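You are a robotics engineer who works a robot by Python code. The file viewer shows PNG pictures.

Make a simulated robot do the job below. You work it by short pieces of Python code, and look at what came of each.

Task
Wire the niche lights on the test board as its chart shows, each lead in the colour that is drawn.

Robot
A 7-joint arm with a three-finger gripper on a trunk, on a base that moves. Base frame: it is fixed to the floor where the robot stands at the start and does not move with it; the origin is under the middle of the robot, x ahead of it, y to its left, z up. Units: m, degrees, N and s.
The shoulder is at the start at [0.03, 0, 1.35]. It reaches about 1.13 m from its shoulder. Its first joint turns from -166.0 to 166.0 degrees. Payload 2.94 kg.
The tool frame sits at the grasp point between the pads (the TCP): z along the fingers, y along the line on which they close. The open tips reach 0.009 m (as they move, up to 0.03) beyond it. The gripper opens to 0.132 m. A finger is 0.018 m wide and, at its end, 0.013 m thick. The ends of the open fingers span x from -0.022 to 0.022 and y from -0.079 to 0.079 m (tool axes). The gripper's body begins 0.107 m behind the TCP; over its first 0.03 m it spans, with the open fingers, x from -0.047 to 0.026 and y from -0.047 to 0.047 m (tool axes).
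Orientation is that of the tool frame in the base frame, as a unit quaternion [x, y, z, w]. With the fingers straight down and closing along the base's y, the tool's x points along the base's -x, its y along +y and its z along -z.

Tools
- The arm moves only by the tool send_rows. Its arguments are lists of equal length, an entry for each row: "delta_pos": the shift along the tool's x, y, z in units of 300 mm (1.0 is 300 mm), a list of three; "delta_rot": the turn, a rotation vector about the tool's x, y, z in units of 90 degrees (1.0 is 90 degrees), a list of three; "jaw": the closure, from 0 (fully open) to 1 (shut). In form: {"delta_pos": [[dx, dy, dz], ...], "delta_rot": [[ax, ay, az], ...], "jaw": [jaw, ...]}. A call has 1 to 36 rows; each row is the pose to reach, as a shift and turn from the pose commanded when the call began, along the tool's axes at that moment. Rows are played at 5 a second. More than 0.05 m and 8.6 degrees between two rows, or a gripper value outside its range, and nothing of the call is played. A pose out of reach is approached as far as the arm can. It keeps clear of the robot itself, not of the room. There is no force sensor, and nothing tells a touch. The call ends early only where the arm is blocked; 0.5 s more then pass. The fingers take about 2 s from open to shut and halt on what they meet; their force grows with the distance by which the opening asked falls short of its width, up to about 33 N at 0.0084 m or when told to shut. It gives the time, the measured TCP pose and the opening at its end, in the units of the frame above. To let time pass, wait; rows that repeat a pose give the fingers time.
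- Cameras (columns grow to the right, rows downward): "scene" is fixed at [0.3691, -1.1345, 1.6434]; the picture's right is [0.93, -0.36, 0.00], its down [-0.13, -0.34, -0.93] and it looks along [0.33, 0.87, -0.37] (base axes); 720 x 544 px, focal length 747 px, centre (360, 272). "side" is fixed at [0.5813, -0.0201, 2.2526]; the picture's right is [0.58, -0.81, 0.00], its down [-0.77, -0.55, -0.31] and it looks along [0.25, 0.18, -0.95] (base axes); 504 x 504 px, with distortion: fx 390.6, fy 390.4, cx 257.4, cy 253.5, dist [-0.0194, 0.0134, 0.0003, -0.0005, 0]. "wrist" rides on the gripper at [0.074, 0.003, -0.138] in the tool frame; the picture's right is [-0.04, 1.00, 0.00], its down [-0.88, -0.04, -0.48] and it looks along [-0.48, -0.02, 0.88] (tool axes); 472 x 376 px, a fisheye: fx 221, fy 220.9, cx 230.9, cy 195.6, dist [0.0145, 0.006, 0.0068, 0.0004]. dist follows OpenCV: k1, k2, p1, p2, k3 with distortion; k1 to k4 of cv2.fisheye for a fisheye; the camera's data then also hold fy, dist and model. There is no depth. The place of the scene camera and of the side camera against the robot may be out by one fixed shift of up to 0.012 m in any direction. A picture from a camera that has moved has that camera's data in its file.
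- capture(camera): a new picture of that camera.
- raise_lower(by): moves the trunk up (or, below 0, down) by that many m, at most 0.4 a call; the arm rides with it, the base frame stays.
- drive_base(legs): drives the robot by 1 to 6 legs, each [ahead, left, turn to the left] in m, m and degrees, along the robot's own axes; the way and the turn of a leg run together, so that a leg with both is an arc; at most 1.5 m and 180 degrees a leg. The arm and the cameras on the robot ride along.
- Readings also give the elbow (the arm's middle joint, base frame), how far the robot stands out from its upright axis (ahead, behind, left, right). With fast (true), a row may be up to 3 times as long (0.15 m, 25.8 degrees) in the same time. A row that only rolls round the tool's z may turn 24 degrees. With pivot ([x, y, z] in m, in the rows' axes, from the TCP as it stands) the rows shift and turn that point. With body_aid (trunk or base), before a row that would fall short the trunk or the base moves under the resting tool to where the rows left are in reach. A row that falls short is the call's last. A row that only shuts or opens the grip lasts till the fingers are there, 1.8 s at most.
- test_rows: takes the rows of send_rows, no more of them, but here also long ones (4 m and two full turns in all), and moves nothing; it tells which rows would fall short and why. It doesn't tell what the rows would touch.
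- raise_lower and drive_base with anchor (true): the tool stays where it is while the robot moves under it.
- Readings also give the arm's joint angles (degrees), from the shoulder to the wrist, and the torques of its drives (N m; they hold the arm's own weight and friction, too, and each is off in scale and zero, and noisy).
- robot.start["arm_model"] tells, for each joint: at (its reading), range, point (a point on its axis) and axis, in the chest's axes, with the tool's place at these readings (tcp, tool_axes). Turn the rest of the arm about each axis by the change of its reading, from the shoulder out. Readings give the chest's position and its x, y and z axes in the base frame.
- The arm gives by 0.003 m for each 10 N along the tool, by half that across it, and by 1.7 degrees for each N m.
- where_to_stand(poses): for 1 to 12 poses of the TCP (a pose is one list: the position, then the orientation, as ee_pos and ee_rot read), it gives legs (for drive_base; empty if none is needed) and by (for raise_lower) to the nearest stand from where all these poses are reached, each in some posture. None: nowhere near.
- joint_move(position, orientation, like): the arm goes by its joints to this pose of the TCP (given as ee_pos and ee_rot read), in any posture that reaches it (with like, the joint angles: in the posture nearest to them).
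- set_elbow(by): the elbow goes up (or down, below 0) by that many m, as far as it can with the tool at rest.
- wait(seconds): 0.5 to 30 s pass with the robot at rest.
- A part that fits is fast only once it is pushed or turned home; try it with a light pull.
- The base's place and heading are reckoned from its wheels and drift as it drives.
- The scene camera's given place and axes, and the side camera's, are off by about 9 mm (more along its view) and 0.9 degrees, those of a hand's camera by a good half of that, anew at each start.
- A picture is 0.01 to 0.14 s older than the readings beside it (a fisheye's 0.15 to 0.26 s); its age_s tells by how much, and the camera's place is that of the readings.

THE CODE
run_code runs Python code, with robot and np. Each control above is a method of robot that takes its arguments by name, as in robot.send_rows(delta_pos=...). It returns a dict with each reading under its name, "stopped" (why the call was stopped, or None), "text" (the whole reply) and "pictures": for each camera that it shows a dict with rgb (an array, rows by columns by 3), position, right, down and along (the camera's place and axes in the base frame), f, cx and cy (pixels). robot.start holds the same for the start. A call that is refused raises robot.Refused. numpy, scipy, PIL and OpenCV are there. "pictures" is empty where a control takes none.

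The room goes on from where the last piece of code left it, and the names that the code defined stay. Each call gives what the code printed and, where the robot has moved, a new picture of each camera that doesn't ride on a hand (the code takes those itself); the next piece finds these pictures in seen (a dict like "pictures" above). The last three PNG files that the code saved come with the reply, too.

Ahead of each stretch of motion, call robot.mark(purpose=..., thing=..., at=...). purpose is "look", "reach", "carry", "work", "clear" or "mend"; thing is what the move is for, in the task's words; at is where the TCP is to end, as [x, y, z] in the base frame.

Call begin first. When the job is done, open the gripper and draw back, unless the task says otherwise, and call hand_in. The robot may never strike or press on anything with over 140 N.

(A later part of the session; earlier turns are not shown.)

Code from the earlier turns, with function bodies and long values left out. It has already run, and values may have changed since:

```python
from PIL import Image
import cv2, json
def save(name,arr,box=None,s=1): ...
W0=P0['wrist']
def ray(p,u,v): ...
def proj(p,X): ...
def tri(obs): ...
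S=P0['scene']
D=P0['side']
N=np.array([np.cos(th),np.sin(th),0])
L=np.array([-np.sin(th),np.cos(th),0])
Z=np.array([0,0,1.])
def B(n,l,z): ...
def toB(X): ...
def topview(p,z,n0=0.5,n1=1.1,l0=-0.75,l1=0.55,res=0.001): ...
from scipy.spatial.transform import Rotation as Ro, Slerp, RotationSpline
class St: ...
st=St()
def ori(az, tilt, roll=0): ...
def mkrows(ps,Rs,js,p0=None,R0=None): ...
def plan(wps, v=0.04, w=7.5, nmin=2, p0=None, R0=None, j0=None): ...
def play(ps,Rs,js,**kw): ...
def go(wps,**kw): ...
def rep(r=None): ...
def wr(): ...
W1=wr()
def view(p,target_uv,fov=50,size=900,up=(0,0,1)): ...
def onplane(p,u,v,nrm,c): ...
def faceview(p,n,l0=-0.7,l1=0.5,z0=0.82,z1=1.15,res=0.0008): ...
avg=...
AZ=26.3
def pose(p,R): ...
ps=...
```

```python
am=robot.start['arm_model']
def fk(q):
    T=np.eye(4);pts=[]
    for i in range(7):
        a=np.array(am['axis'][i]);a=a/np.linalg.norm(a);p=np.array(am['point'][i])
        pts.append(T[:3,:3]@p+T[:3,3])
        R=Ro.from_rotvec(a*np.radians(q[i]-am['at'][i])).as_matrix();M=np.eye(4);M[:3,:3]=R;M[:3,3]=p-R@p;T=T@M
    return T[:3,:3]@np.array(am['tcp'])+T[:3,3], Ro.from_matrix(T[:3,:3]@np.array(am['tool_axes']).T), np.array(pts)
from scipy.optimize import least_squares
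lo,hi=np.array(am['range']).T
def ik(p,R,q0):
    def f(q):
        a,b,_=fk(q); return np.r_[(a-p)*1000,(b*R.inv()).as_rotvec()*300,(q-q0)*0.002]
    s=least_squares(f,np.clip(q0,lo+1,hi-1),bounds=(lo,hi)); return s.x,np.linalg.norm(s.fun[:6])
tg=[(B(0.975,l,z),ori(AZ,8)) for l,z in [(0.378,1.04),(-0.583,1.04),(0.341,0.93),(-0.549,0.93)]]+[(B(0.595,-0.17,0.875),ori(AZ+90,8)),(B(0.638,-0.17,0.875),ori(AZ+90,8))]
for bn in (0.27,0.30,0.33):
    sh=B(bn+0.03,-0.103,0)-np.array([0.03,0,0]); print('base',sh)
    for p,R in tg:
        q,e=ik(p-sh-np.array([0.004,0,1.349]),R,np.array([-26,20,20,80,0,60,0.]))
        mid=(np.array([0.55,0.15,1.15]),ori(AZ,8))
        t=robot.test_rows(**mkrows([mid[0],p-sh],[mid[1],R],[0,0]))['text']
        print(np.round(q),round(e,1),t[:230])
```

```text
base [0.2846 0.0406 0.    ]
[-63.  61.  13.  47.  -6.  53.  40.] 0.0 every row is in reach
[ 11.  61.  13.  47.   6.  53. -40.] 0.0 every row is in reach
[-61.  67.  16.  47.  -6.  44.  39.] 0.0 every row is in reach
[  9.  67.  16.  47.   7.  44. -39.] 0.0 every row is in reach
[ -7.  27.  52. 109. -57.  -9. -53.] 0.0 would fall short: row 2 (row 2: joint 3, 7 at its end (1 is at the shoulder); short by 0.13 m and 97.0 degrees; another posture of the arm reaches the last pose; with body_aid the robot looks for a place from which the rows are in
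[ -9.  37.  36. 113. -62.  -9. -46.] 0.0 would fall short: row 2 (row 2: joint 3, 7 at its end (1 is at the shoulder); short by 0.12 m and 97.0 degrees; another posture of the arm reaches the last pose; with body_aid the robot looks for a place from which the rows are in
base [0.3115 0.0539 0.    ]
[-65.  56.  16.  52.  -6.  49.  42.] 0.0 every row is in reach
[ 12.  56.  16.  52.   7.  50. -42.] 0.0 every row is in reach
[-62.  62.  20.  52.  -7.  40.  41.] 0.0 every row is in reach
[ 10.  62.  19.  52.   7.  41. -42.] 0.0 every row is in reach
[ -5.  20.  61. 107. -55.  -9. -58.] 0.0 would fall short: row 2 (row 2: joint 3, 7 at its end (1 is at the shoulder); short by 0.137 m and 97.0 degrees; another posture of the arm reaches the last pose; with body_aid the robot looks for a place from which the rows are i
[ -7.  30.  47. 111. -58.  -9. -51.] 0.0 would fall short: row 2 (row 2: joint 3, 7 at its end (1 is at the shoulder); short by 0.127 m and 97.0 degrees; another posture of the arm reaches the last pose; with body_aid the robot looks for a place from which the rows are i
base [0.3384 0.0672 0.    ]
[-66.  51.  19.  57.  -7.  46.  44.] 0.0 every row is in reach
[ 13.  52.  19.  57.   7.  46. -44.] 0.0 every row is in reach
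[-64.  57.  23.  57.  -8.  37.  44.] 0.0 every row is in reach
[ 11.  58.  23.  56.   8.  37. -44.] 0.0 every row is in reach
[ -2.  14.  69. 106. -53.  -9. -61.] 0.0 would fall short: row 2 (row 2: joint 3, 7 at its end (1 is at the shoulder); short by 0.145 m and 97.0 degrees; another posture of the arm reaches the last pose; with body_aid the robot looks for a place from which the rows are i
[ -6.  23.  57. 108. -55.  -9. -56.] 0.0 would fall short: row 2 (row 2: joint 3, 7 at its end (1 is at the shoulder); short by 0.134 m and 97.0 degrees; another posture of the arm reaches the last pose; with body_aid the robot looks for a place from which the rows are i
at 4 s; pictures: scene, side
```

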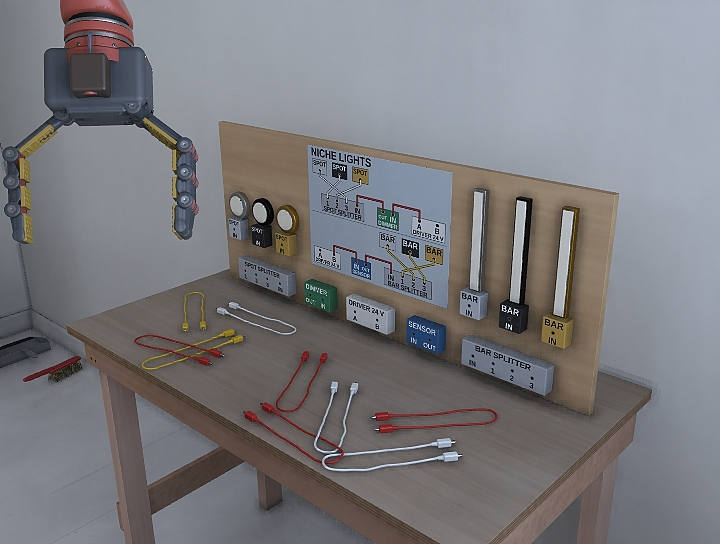

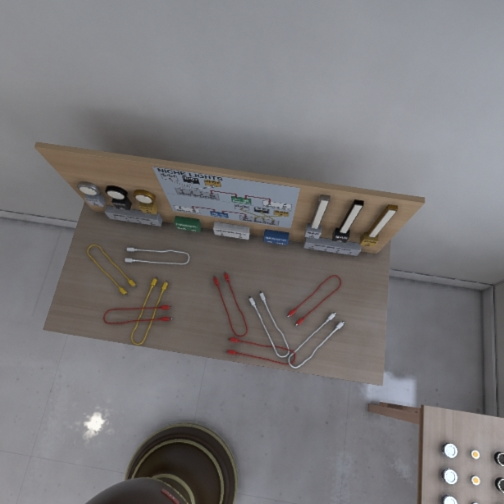

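```python
sh=B(0.29,-0.103,0)-np.array([0.03,0,0]);print(sh)
tg2=tg+[(B(0.70,-0.1,0.875),ori(AZ+180-20,8)),(B(0.62,0.3,0.875),ori(AZ+180,8)),(B(0.7,-0.1,1.40),ori(AZ,8))]
for h in (1.35,1.2,1.1):
    print(h)
    for p,R in tg2:
        for q0 in ([-26,0,24,90,0,60,0.],):
            q,e=ik(p-sh-np.array([0.004,0,h]),R,np.array(q0))
            print(np.round(q),round(e,1), np.round(toB(fk(q)[2][3]+sh+[0,0,h]),2))
```

```text
[0.2756 0.0362 0.    ]
1.35
[-63.  63.  13.  44.  -6.  55.  40.] 0.0 [0.63 0.15 1.47]
[ 10.  63.  13.  44.   6.  55. -40.] 0.0 [ 0.63 -0.35  1.47]
[-61.  68.  16.  44.  -6.  45.  38.] 0.0 [0.64 0.15 1.42]
[  8.  69.  15.  44.   6.  46. -39.] 0.0 [ 0.64 -0.35  1.41]
[ -7.  28.  50. 109. -60.  -9. -50.] 0.0 [ 0.6  -0.21  1.56]
[ -9.  38.  34. 114. -66.  -8. -41.] 0.0 [ 0.63 -0.21  1.56]
[ -25.   50.   15.  113. -164.  -10.    3.] 0.0 [ 0.68 -0.11  1.55]
[-72.  66. -11. 118.  54.  11. 172.] 38.7 [0.57 0.2  1.54]
[-27. -21.  24. 109.   0.  60.   0.] 0.0 [ 0.26 -0.1   1.78]
1.2
[-63.  54.  10.  44.  -5.  66.  38.] 0.0 [0.61 0.14 1.39]
[ 10.  55.  10.  44.   5.  66. -38.] 0.0 [ 0.61 -0.34  1.39]
[-61.  55.  16.  50.  -5.  53.  37.] 0.0 [0.62 0.13 1.37]
[  8.  55.  16.  49.   6.  54. -38.] 0.0 [ 0.62 -0.33  1.36]
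[  -7.  -21.   75.  103.   18.   26. -125.] 0.0 [ 0.41 -0.14  1.51]
[  -9.  -13.   71.   99.   17.   27. -123.] 0.0 [ 0.44 -0.15  1.5 ]
[ -25.    8.   51.   98.    5.   31. -166.] 0.0 [ 0.53 -0.11  1.5 ]
[-70.  47. -11. 129.  52.  16. 172.] 70.8 [0.52 0.13 1.51]
[-26. -18.  15.  95.   0.  80.   0.] 0.0 [ 0.25 -0.1   1.64]
1.1
[-63.  53.   5.  39.  -5.  76.  37.] 0.0 [0.6  0.13 1.32]
[ 10.  54.   5.  39.   5.  76. -37.] 0.0 [ 0.6  -0.33  1.32]
[-61.  49.  13.  50.  -5.  61.  37.] 0.0 [0.61 0.12 1.31]
[  8.  50.  13.  49.   5.  62. -37.] 0.0 [ 0.61 -0.32  1.31]
[  -7.  -21.   55.  116.   14.   34. -121.] 0.0 [ 0.36 -0.12  1.47]
[  -9.  -15.   53.  111.   14.   35. -118.] 0.0 [ 0.39 -0.13  1.47]
[ -25.    0.   43.  104.    4.   41. -165.] 0.0 [ 0.47 -0.1   1.46]
[-68.  36. -11. 133.  49.  22. 172.] 100.3 [0.48 0.08 1.47]
[-26. -13.  10.  82.   0.  93.   0.] 0.0 [ 0.26 -0.1   1.54]
at 4 s; pictures: none, as the robot has not moved
```

```python
robot.mark(purpose='reach',thing='test board',at=[0.68,-0.38,1.42])
r=robot.drive_base(legs=[[0.28,0.035,0]]);print(r['text'])
st.p=np.array(r['ee_pos']);st.R=Ro.from_quat(r['ee_rot']);st.last=r
JO=1-0.028/0.132
pl=plan([(B(0.90,-0.25,1.44),ori(AZ-105,8,10),0.5),(B(1.15,0.10,1.41),ori(AZ-90,-8,32),JO)])
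print(len(pl[0]),robot.test_rows(**mkrows(*pl))['text'])
```

```text
time: 7.7
ee_pos: [0.6749, -0.3837, 1.4217]
ee_rot: [0.769, 0.592, -0.192, 0.145]
gripper_width: 0.1321
joint angles: [36.6, -6.4, 27.3, 89.5, -29.4, 61.9, 80.6]
joint torques: [0.88, -26.0, -30.67, -13.38, -0.93, -0.28, -0.03]
elbow: [0.3818, -0.0226, 1.7685]
trunk travel left (down, up): [-0.414, 0.126]
robot x, y, heading: [0.2772, 0.0343, 0.0]
stands out: [0.499, 0.288, 0.27, 0.46]
chest position: [0.2797, 0.032, 1.3486]
chest axes: [[1.0, -0.0002, -0.0034], [0.0002, 1.0, 0.0011], [0.0034, -0.0011, 1.0]]
27 every row is in reach
at 8 s; pictures: scene, side
```

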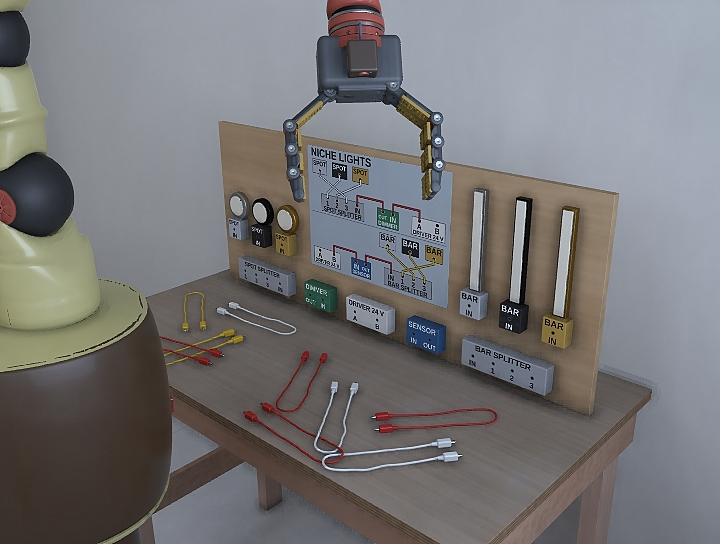

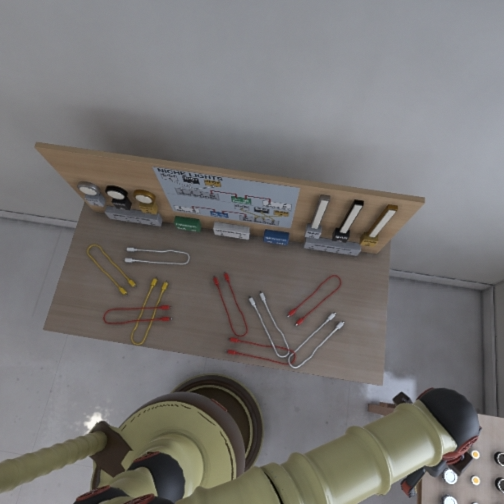

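```python
robot.mark(purpose='look',thing='third yellow lead',at=B(1.15,0.10,1.41).tolist())
r=play(*pl);rep()
W2=wr();save('a.png',W2['rgb'],None,3)
```

```text
t 14.2 pos [0.9866, 0.5979, 1.4091] err mm [-0.1 -1.3 -0.9] rot err [ 0.01 -0.26 -0.02] w 0.0278 q [-39.4, 31.6, 17.2, 49.2, 1.1, 48.6, 100.3] chest [0.2815, 0.0395, 1.3491]
at 14 s; pictures: scene, side, a.png
```

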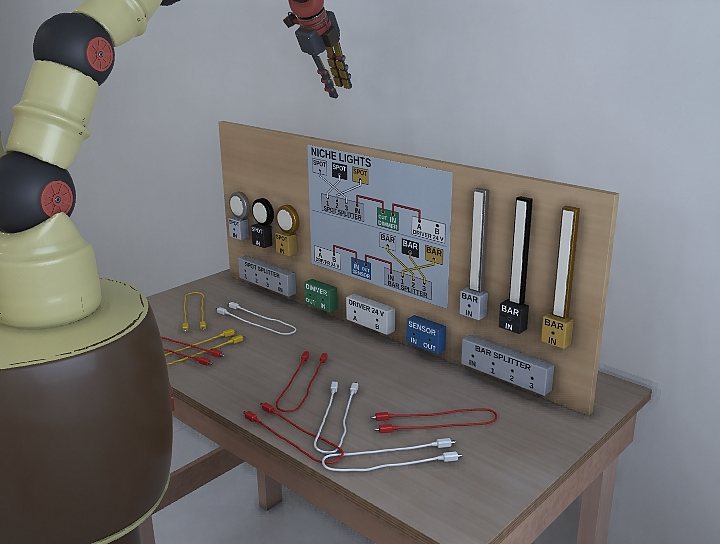

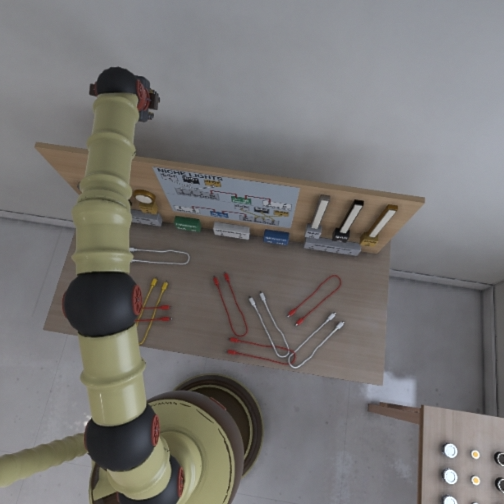

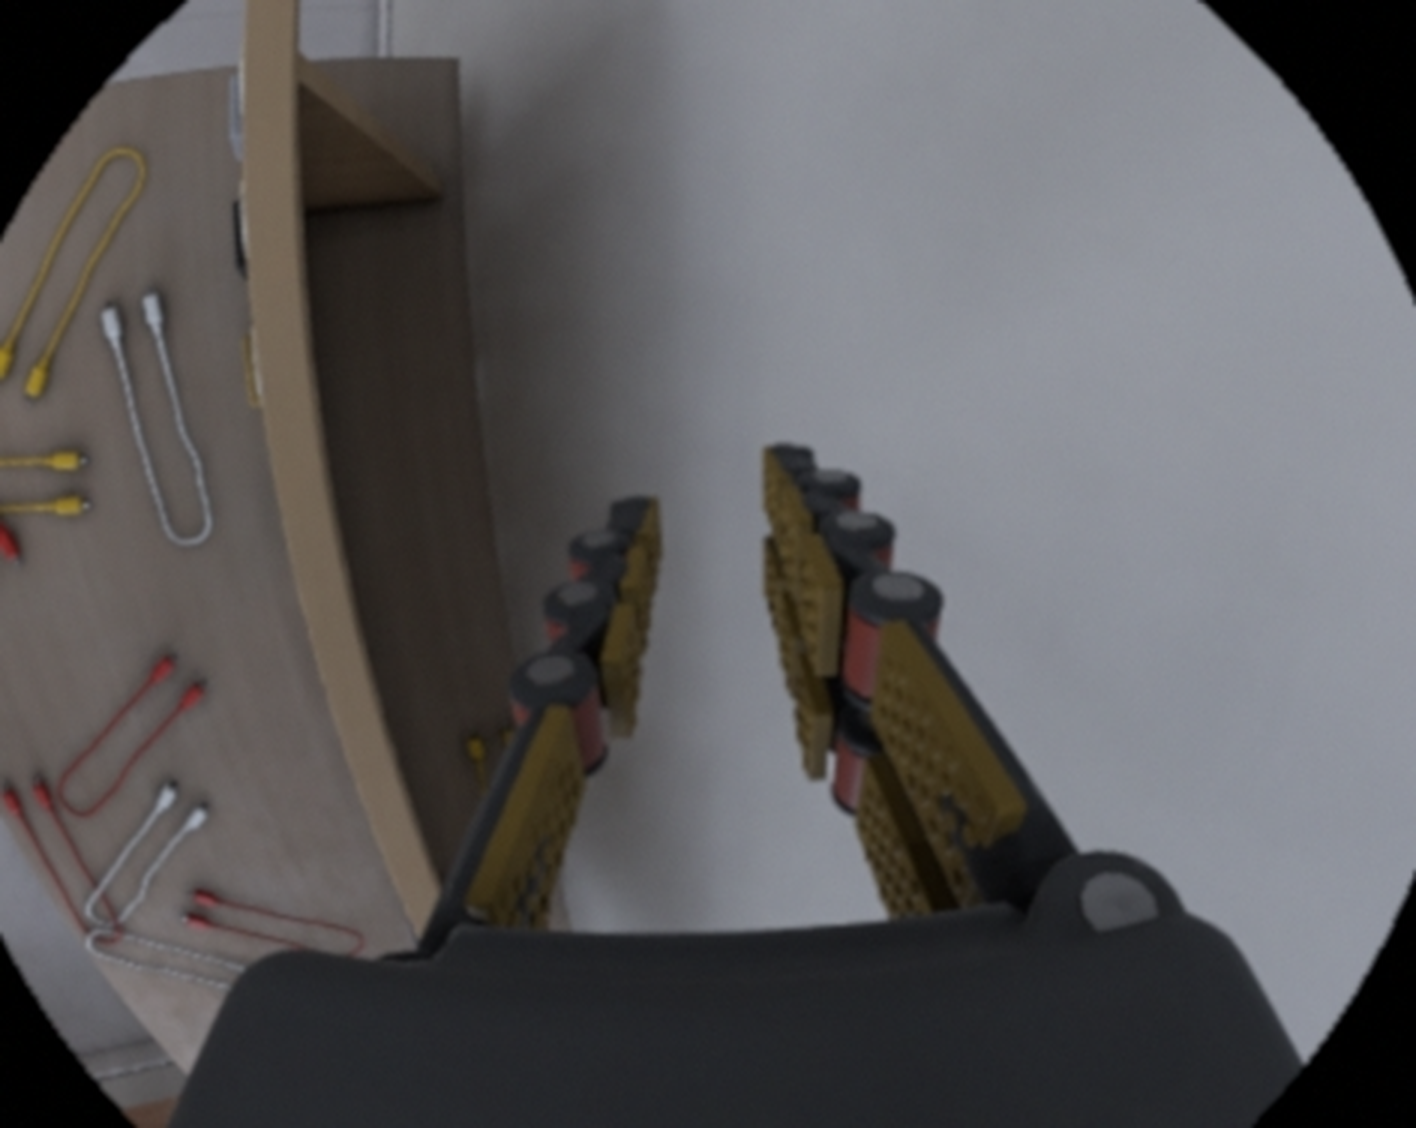

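```python
g=np.clip((W2['rgb']/255.)**0.55*255,0,255).astype(np.uint8)
save('a.png',g,(120,200,210,320),10)
for nm,uv in dict(p1=(159,249.5),p2=(169,246),gus=(147,65),gus2=(102,70),corner=(153,20),back=(166,180),y2=(22,153.5),w1=(50.5,102),r2=(54,223)).items():
    print(nm,toB(onplane(W2,*uv,Z,0.85)))
for nm,uv in dict(bt_f=(88,130),bt_b=(106.5,128),f2=(125,278),b2=(138,272)).items(): print(nm,toB(onplane(W2,*uv,Z,1.288)))
print(toB(W2['position']))
W2g=dict(W2);W2g['rgb']=g
save('b.png',topview(W2g,0.85,0.6,1.35,-0.75,0.55))
```

```text
p1 [ 1.1738 -0.2782  0.85  ]
p2 [ 1.213  -0.2763  0.85  ]
gus [1.2133 0.3356 0.85  ]
gus2 [1.0784 0.3304 0.85  ]
corner [1.235  0.4886 0.85  ]
back [ 1.2414 -0.0333  0.85  ]
y2 [0.8132 0.138  0.85  ]
w1 [0.9222 0.2613 0.85  ]
r2 [ 0.8543 -0.0858  0.85  ]
bt_f [1.0552 0.1571 1.288 ]
bt_b [1.0751 0.1558 1.288 ]
f2 [ 1.0551 -0.0292  1.288 ]
b2 [ 1.0744 -0.0259  1.288 ]
[1.0734 0.1543 1.5349]
at 14 s; pictures: a.png, b.png
```

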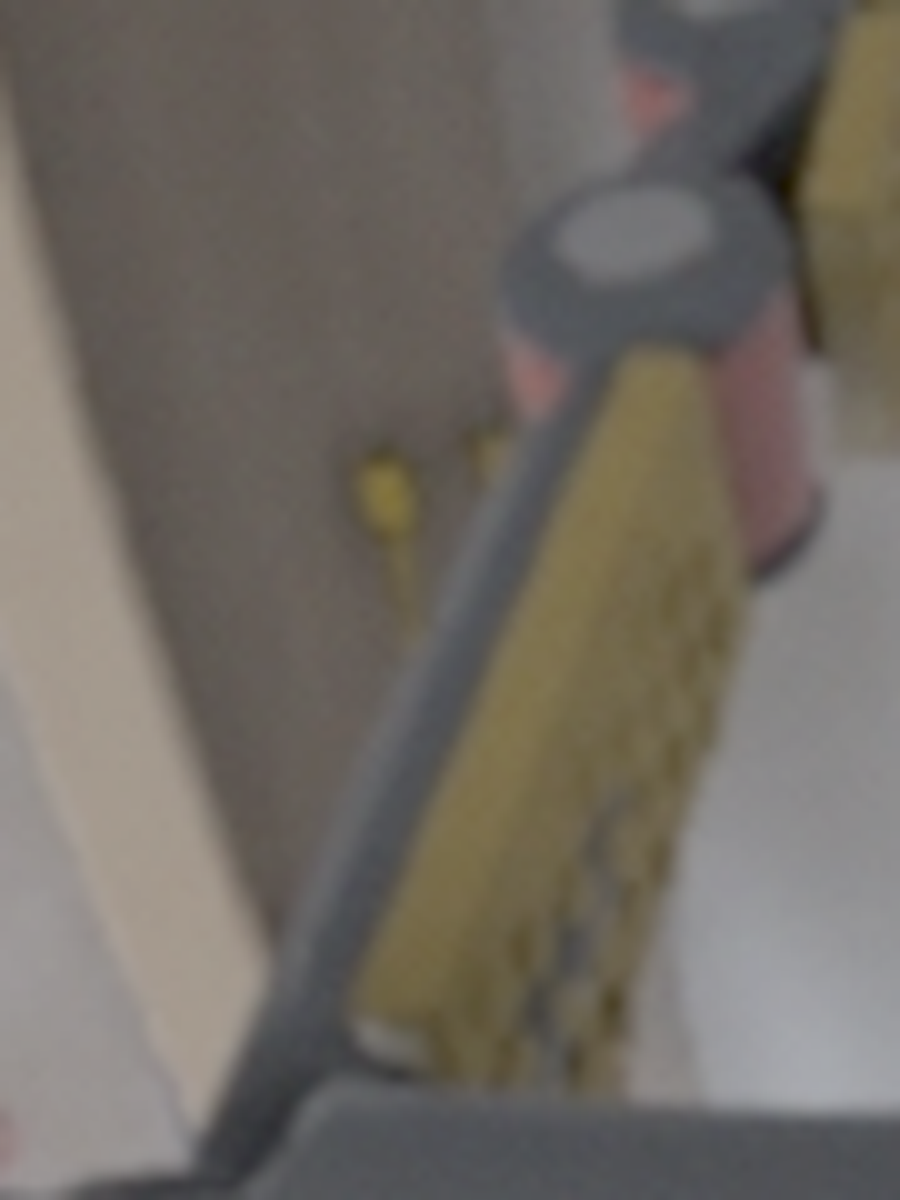

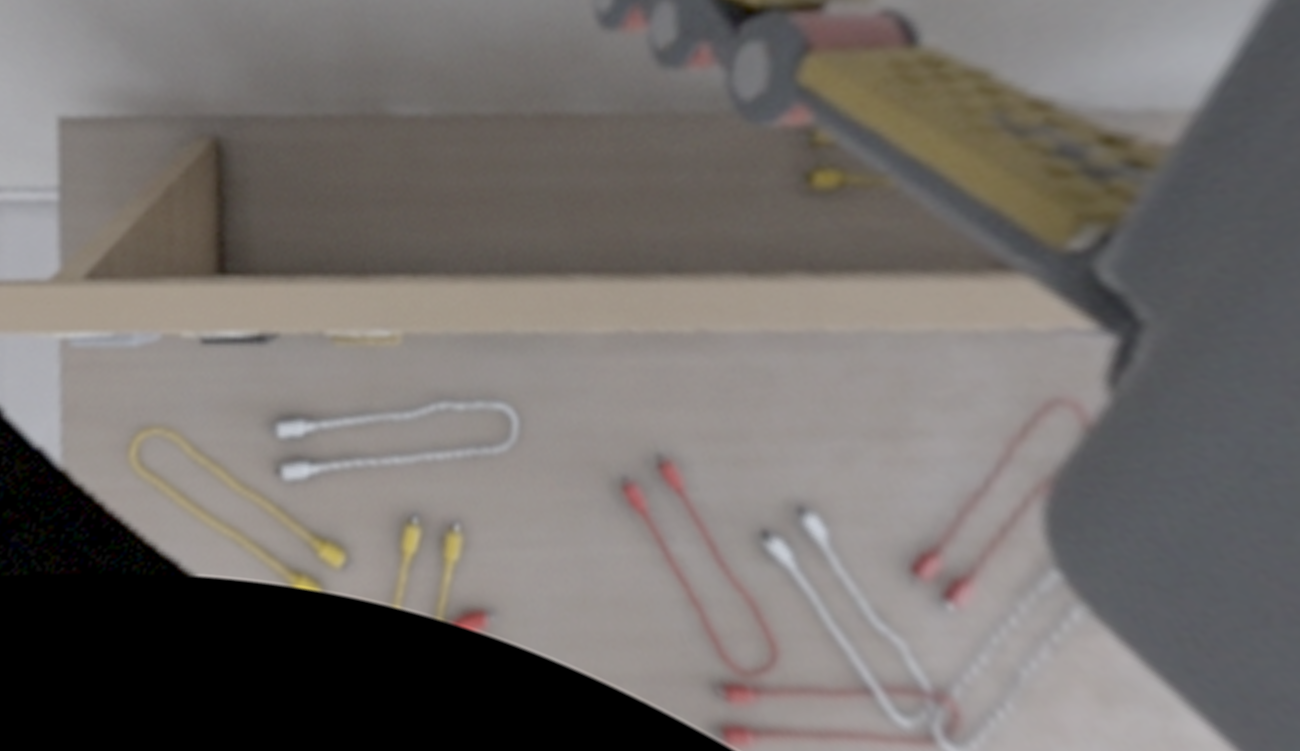

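```python
pl=plan([(B(1.155,-0.24,1.40),ori(AZ-90,-8,32),JO)])
print(len(pl[0]),robot.test_rows(**mkrows(*pl))['text'])
robot.mark(purpose='look',thing='third yellow lead',at=B(1.155,-0.24,1.40).tolist())
r=play(*pl);rep()
W3=wr();save('a.png',np.clip((W3['rgb']/255.)**0.6*255,0,255).astype(np.uint8),None,3)
```

```text
10 every row is in reach
t 16.6 pos [1.141, 0.2969, 1.4001] err mm [-0.8  0.3  0.1] rot err [-0.12 -0.2   0.03] w 0.0278 q [-12.9, 33.0, 16.9, 48.2, 18.8, 53.2, 66.7] chest [0.2845, 0.0375, 1.3494]
at 17 s; pictures: scene, side, a.png
```

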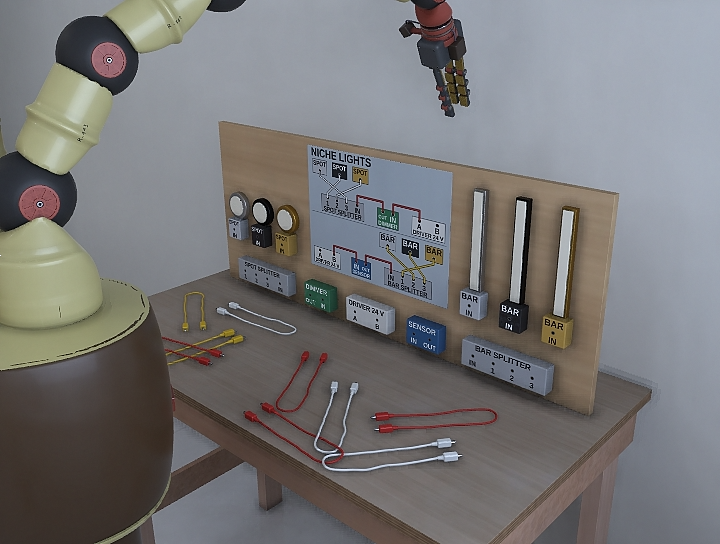

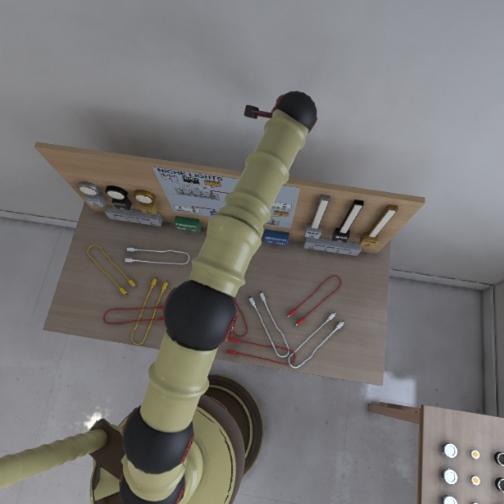

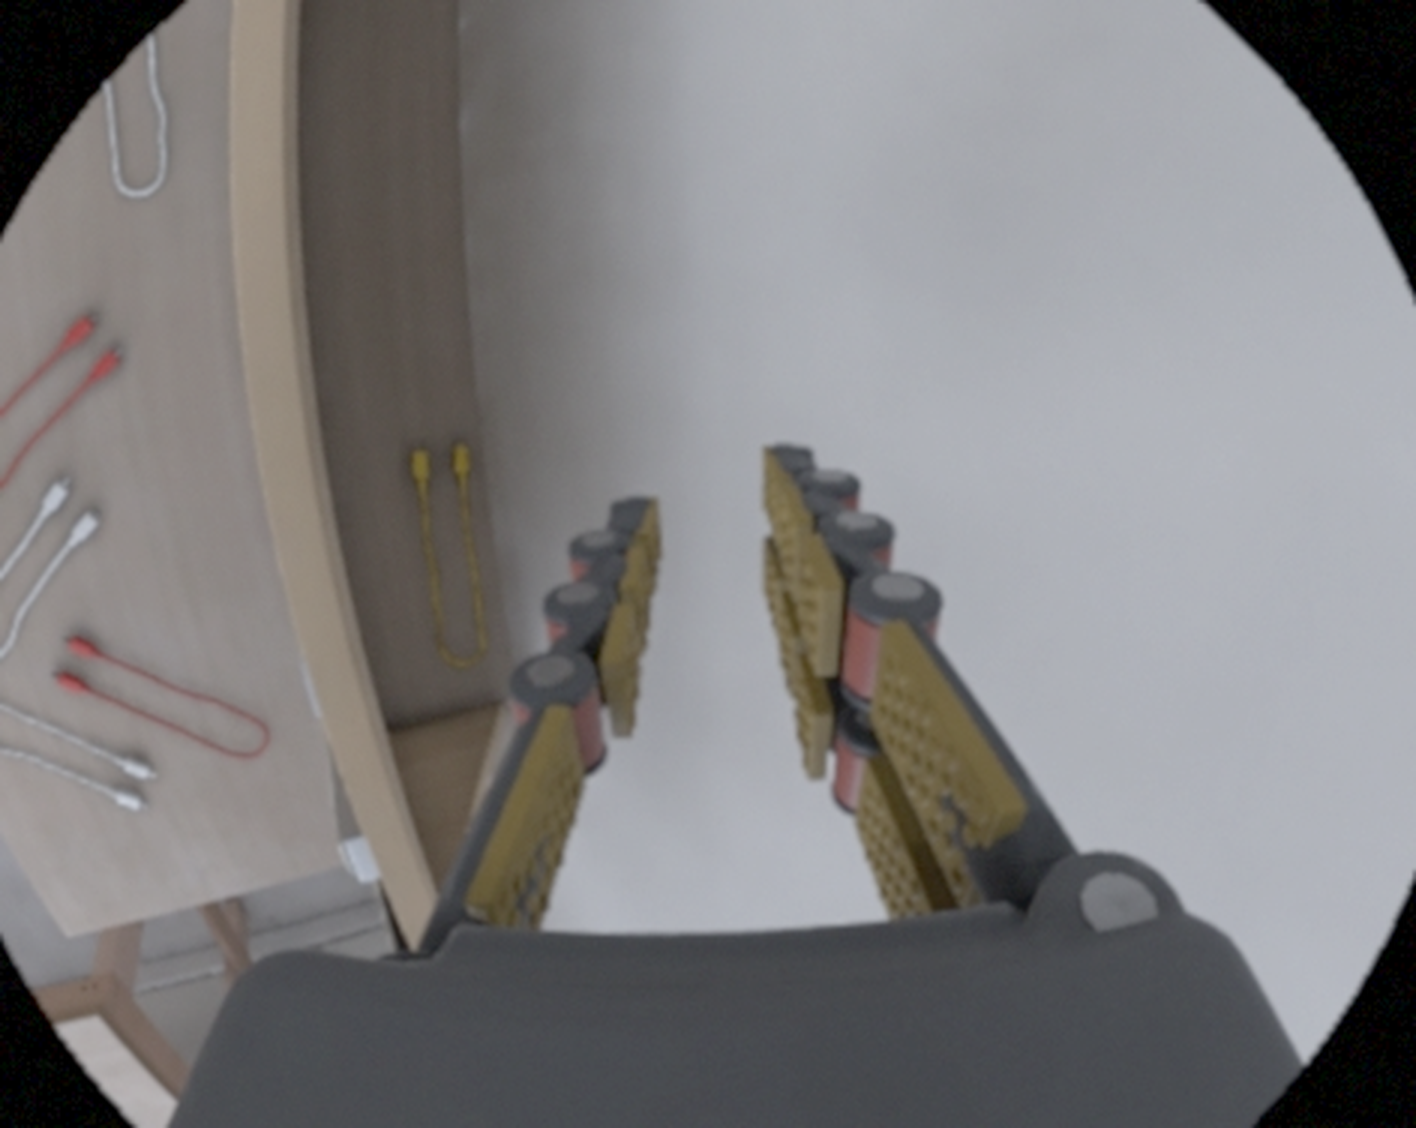

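```python
def gam(a,g=0.6): return np.clip((a/255.)**g*255,0,255).astype(np.uint8)
def gp(p,g=0.6): q=dict(p);q['rgb']=gam(p['rgb'],g);return q
for nm,(a,b) in dict(y3=((159,249.5),(140.3,155)),r2a=((54,223),(26.5,110.5)),r2b=((64.3,232),(35.3,121.5)),w2a=((55.3,266),(18.3,165.3)),w2b=((65.7,273),(28.7,175.3)),r4=((68,300),(27,215.5))).items():
    X,e=tri([(W2,*a),(W3,*b)]);print(nm,toB(X),e)
save('a.png',np.vstack([topview(gp(W3),0.85,0.6,1.35,-0.8,0.55)]))
save('b.png',gam(W2['rgb']),(70,0,190,90),10)
for uv in [(126.5,8),(130.5,8)]: print(toB(onplane(W2,*uv,Z,0)),toB(onplane(W2,*uv,Z,0.08)))
print('brush',toB(onplane(S,52,372,Z,0.02)),'pan',toB(onplane(S,45,345,Z,0.02)))
```

```text
y3 [ 1.173  -0.2753  0.8545] [0.0002, 0.0002]
r2a [ 0.8534 -0.0874  0.8454] [0.0006, 0.0006]
r2b [ 0.8772 -0.1233  0.8486] [0.0003, 0.0003]
w2a [ 0.8019 -0.2304  0.8516] [0.0008, 0.0008]
w2b [ 0.8276 -0.2647  0.8543] [0.0011, 0.0011]
r4 [ 0.7854 -0.3769  0.8552] [0.0007, 0.0007]
[1.2501 0.9955 0.    ] [1.2409 0.9517 0.08  ]
[1.2775 0.9959 0.    ] [1.2669 0.952  0.08  ]
brush [1.0419 1.8052 0.02  ] pan [1.143  2.0815 0.02  ]
at 17 s; pictures: a.png, b.png
```

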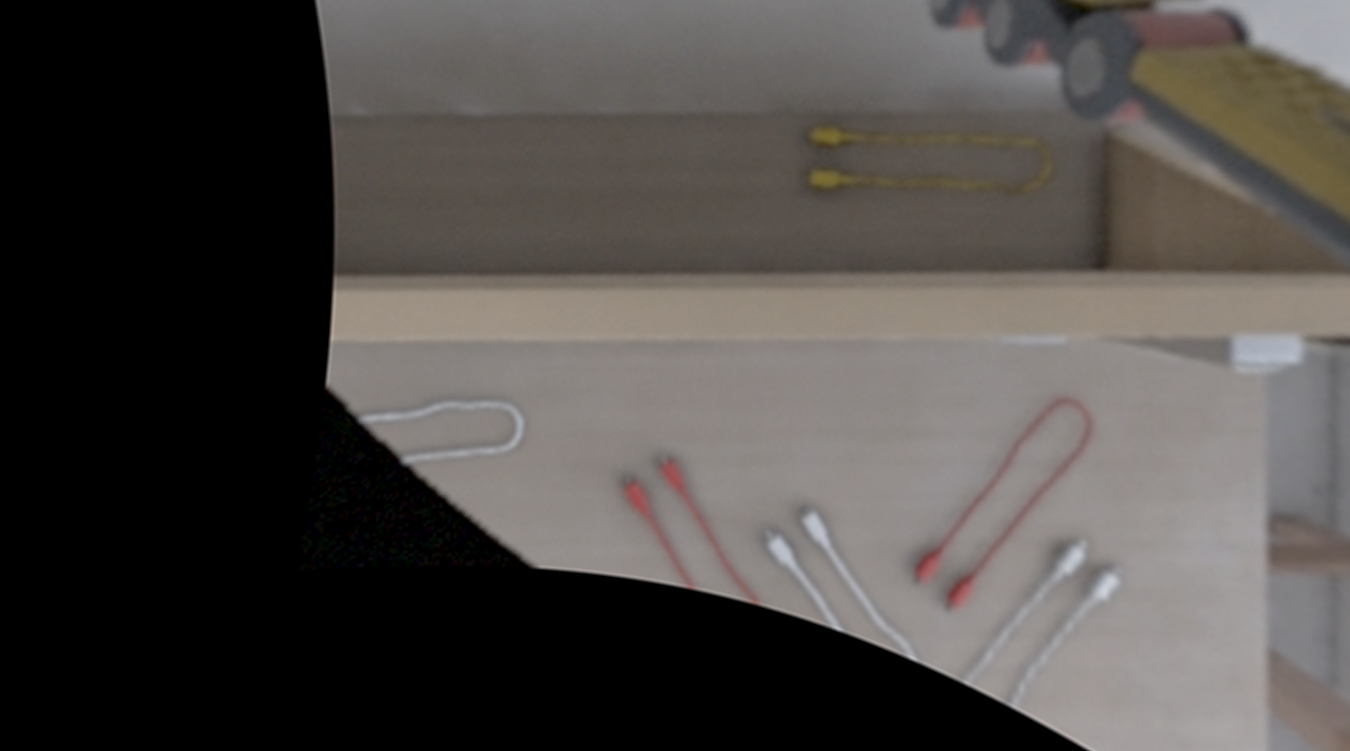

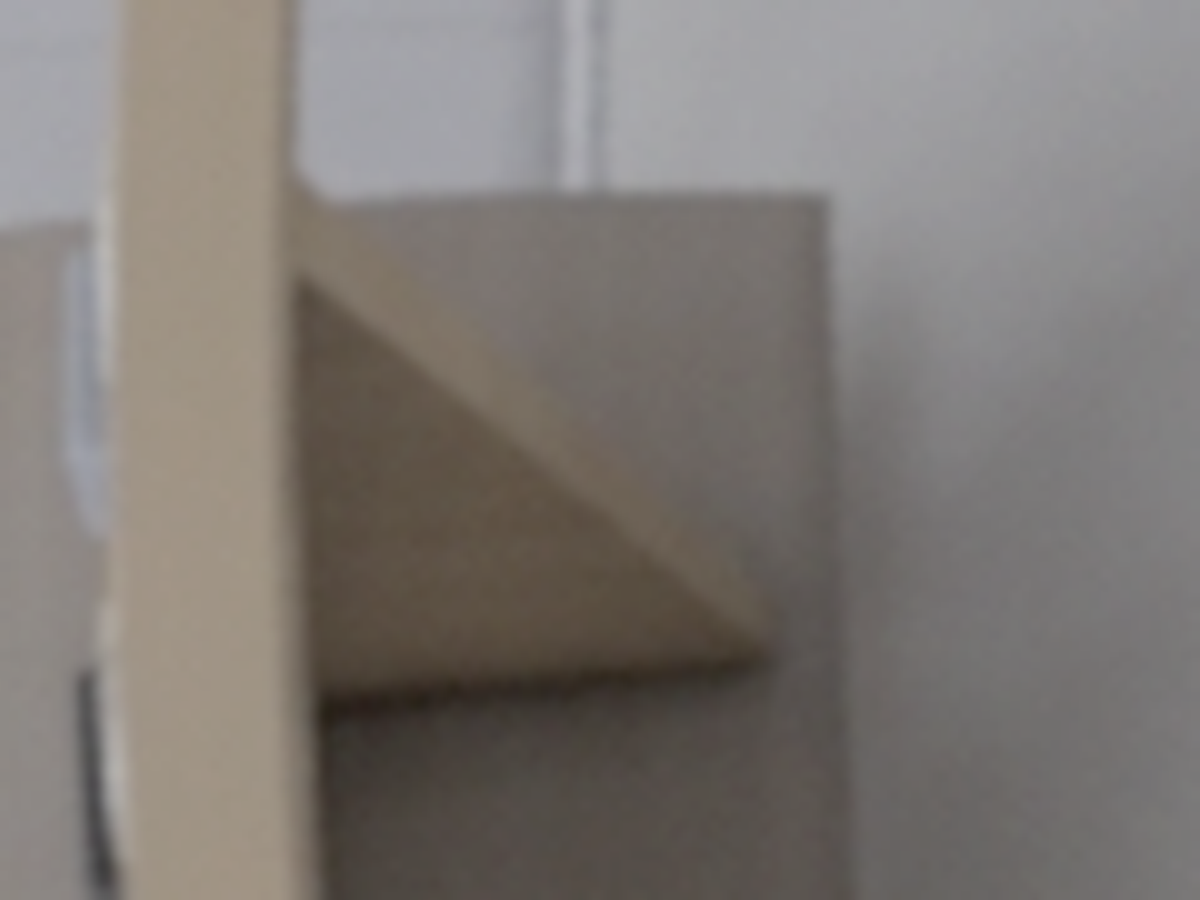

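```python
from PIL import ImageDraw
def camtool(p,r):
    R=Ro.from_quat(r['ee_rot']); return R.inv().apply(np.array(p['position'])-r['ee_pos']), R.inv().apply(np.array([p['right'],p['down'],p['along']]))
for p,r in ((W0,robot.start),(W3,st.last)): print(*camtool(p,r))
C0,A0=camtool(W0,robot.start)
def toolcam(p,C=None,A=None):
    q=dict(p);C=C0 if C is None else C;A=A0 if A is None else A
    q['position']=C;q['right'],q['down'],q['along']=A;return q
def overlay(p,lines,box,s,name=None,g=0.7,pts=()):
    im=Image.fromarray(gam(p['rgb'],g)).crop(box);im=im.resize((im.width*s,im.height*s),Image.BICUBIC);d=ImageDraw.Draw(im)
    for ln,col in lines:
        ln=np.array(ln,float);ln=np.concatenate([np.linspace(a,b,6) for a,b in zip(ln[:-1],ln[1:])])
        uv=(proj(p,ln)+0.5-np.array(box[:2]))*s; d.line([tuple(x) for x in uv],fill=col,width=1)
    for X,col in pts:
        u,v=(proj(p,X)+0.5-np.array(box[:2]))*s; d.line([(u-5,v),(u+5,v)],fill=col);d.line([(u,v-5),(u,v+5)],fill=col)
    if name: im.save(name)
    return im
def pads(w,zt):
    o=[]
    for x0,x1,y in ((-0.009,0.009,-w/2),(0.004,0.022,w/2),(-0.022,-0.004,w/2)):
        o.append(([(x0,y,zt-0.022),(x0,y,zt),(x1,y,zt),(x1,y,zt-0.022),(x0,y,zt-0.022)],(0,255,255)))
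    return o
overlay(toolcam(W1),pads(0.1321,0.009),(100,140,380,260),5,'a.png')
overlay(toolcam(W3),pads(0.0278,0.0297),(185,135,305,235),10,'b.png')
```

```text
[ 0.0744  0.0025 -0.1386] [[-0.0427  0.9991 -0.003 ]
 [-0.8781 -0.039  -0.4769]
 [-0.4766 -0.0177  0.879 ]]
[ 0.0737  0.0032 -0.1377] [[-0.0442  0.999  -0.0004]
 [-0.8798 -0.0392 -0.4736]
 [-0.4732 -0.0207  0.8807]]
at 17 s; pictures: a.png, b.png
```

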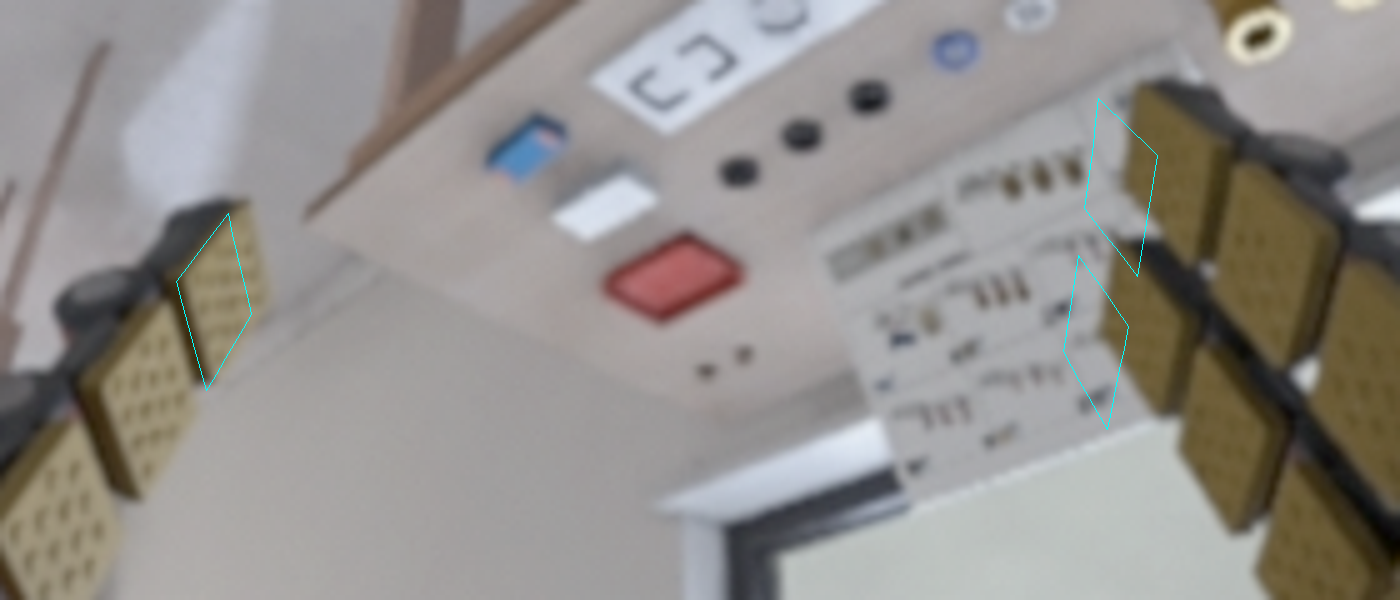

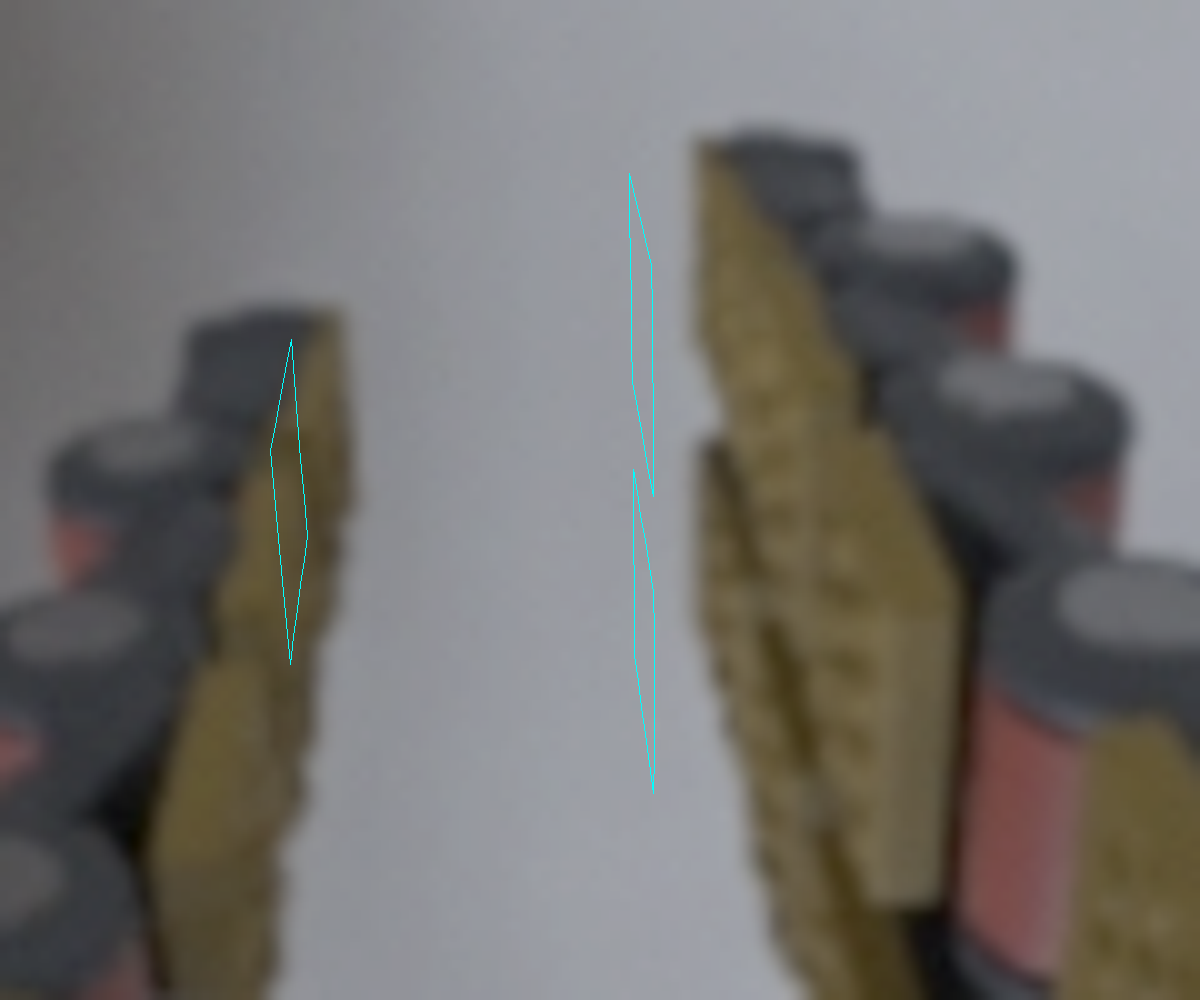

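```python
V={}  # wrist views with the pose readings
def snap(name):
    p=wr(); r=st.last; p['ee']=np.array(r['ee_pos']); p['eR']=Ro.from_quat(r['ee_rot']); p['cp']=st.p.copy(); p['cR']=st.R; p['q']=r['joint angles']; p['w']=r['gripper_width']; p['chest']=r['chest position'];p['chax']=r['chest axes']
    V[name]=p; return p
snap('W3')
pl=plan([(B(0.93,-0.17,1.39),ori(AZ-55,4,12),JO),(B(0.78,-0.10,1.22),ori(AZ+20,8,0),JO)])
print(len(pl[0]),robot.test_rows(**mkrows(*pl))['text'])
robot.mark(purpose='reach',thing='red lead',at=B(0.853,-0.087,0.877).tolist())
r=play(*pl);rep()
snap('a0')
r=robot.raise_lower(by=-0.15);st.p=st.p+np.array([0,0,-0.15]);st.last=r;rep()
snap('a1')
save('a.png',V['a0']['rgb'],None,3);save('b.png',V['a1']['rgb'],None,3)
```

```text
19 every row is in reach
t 20.9 pos [0.7424, 0.2569, 1.2197] err mm [-1.2  1.  -0.3] rot err [ 0.03 -0.22  0.09] w 0.0278 q [-25.4, -8.7, 40.4, 101.4, 4.6, 39.1, -24.4] chest [0.2794, 0.0371, 1.3493]
t 23.2 pos [0.7419, 0.2572, 1.0699] err mm [-1.7  1.3 -0.1] rot err [ 0.14 -0.17  0.1 ] w 0.0278 q [-25.4, -10.1, 43.0, 99.6, 4.5, 39.7, -24.3] chest [0.2794, 0.0371, 1.1999]
at 23 s; pictures: scene, side, a.png, b.png
```

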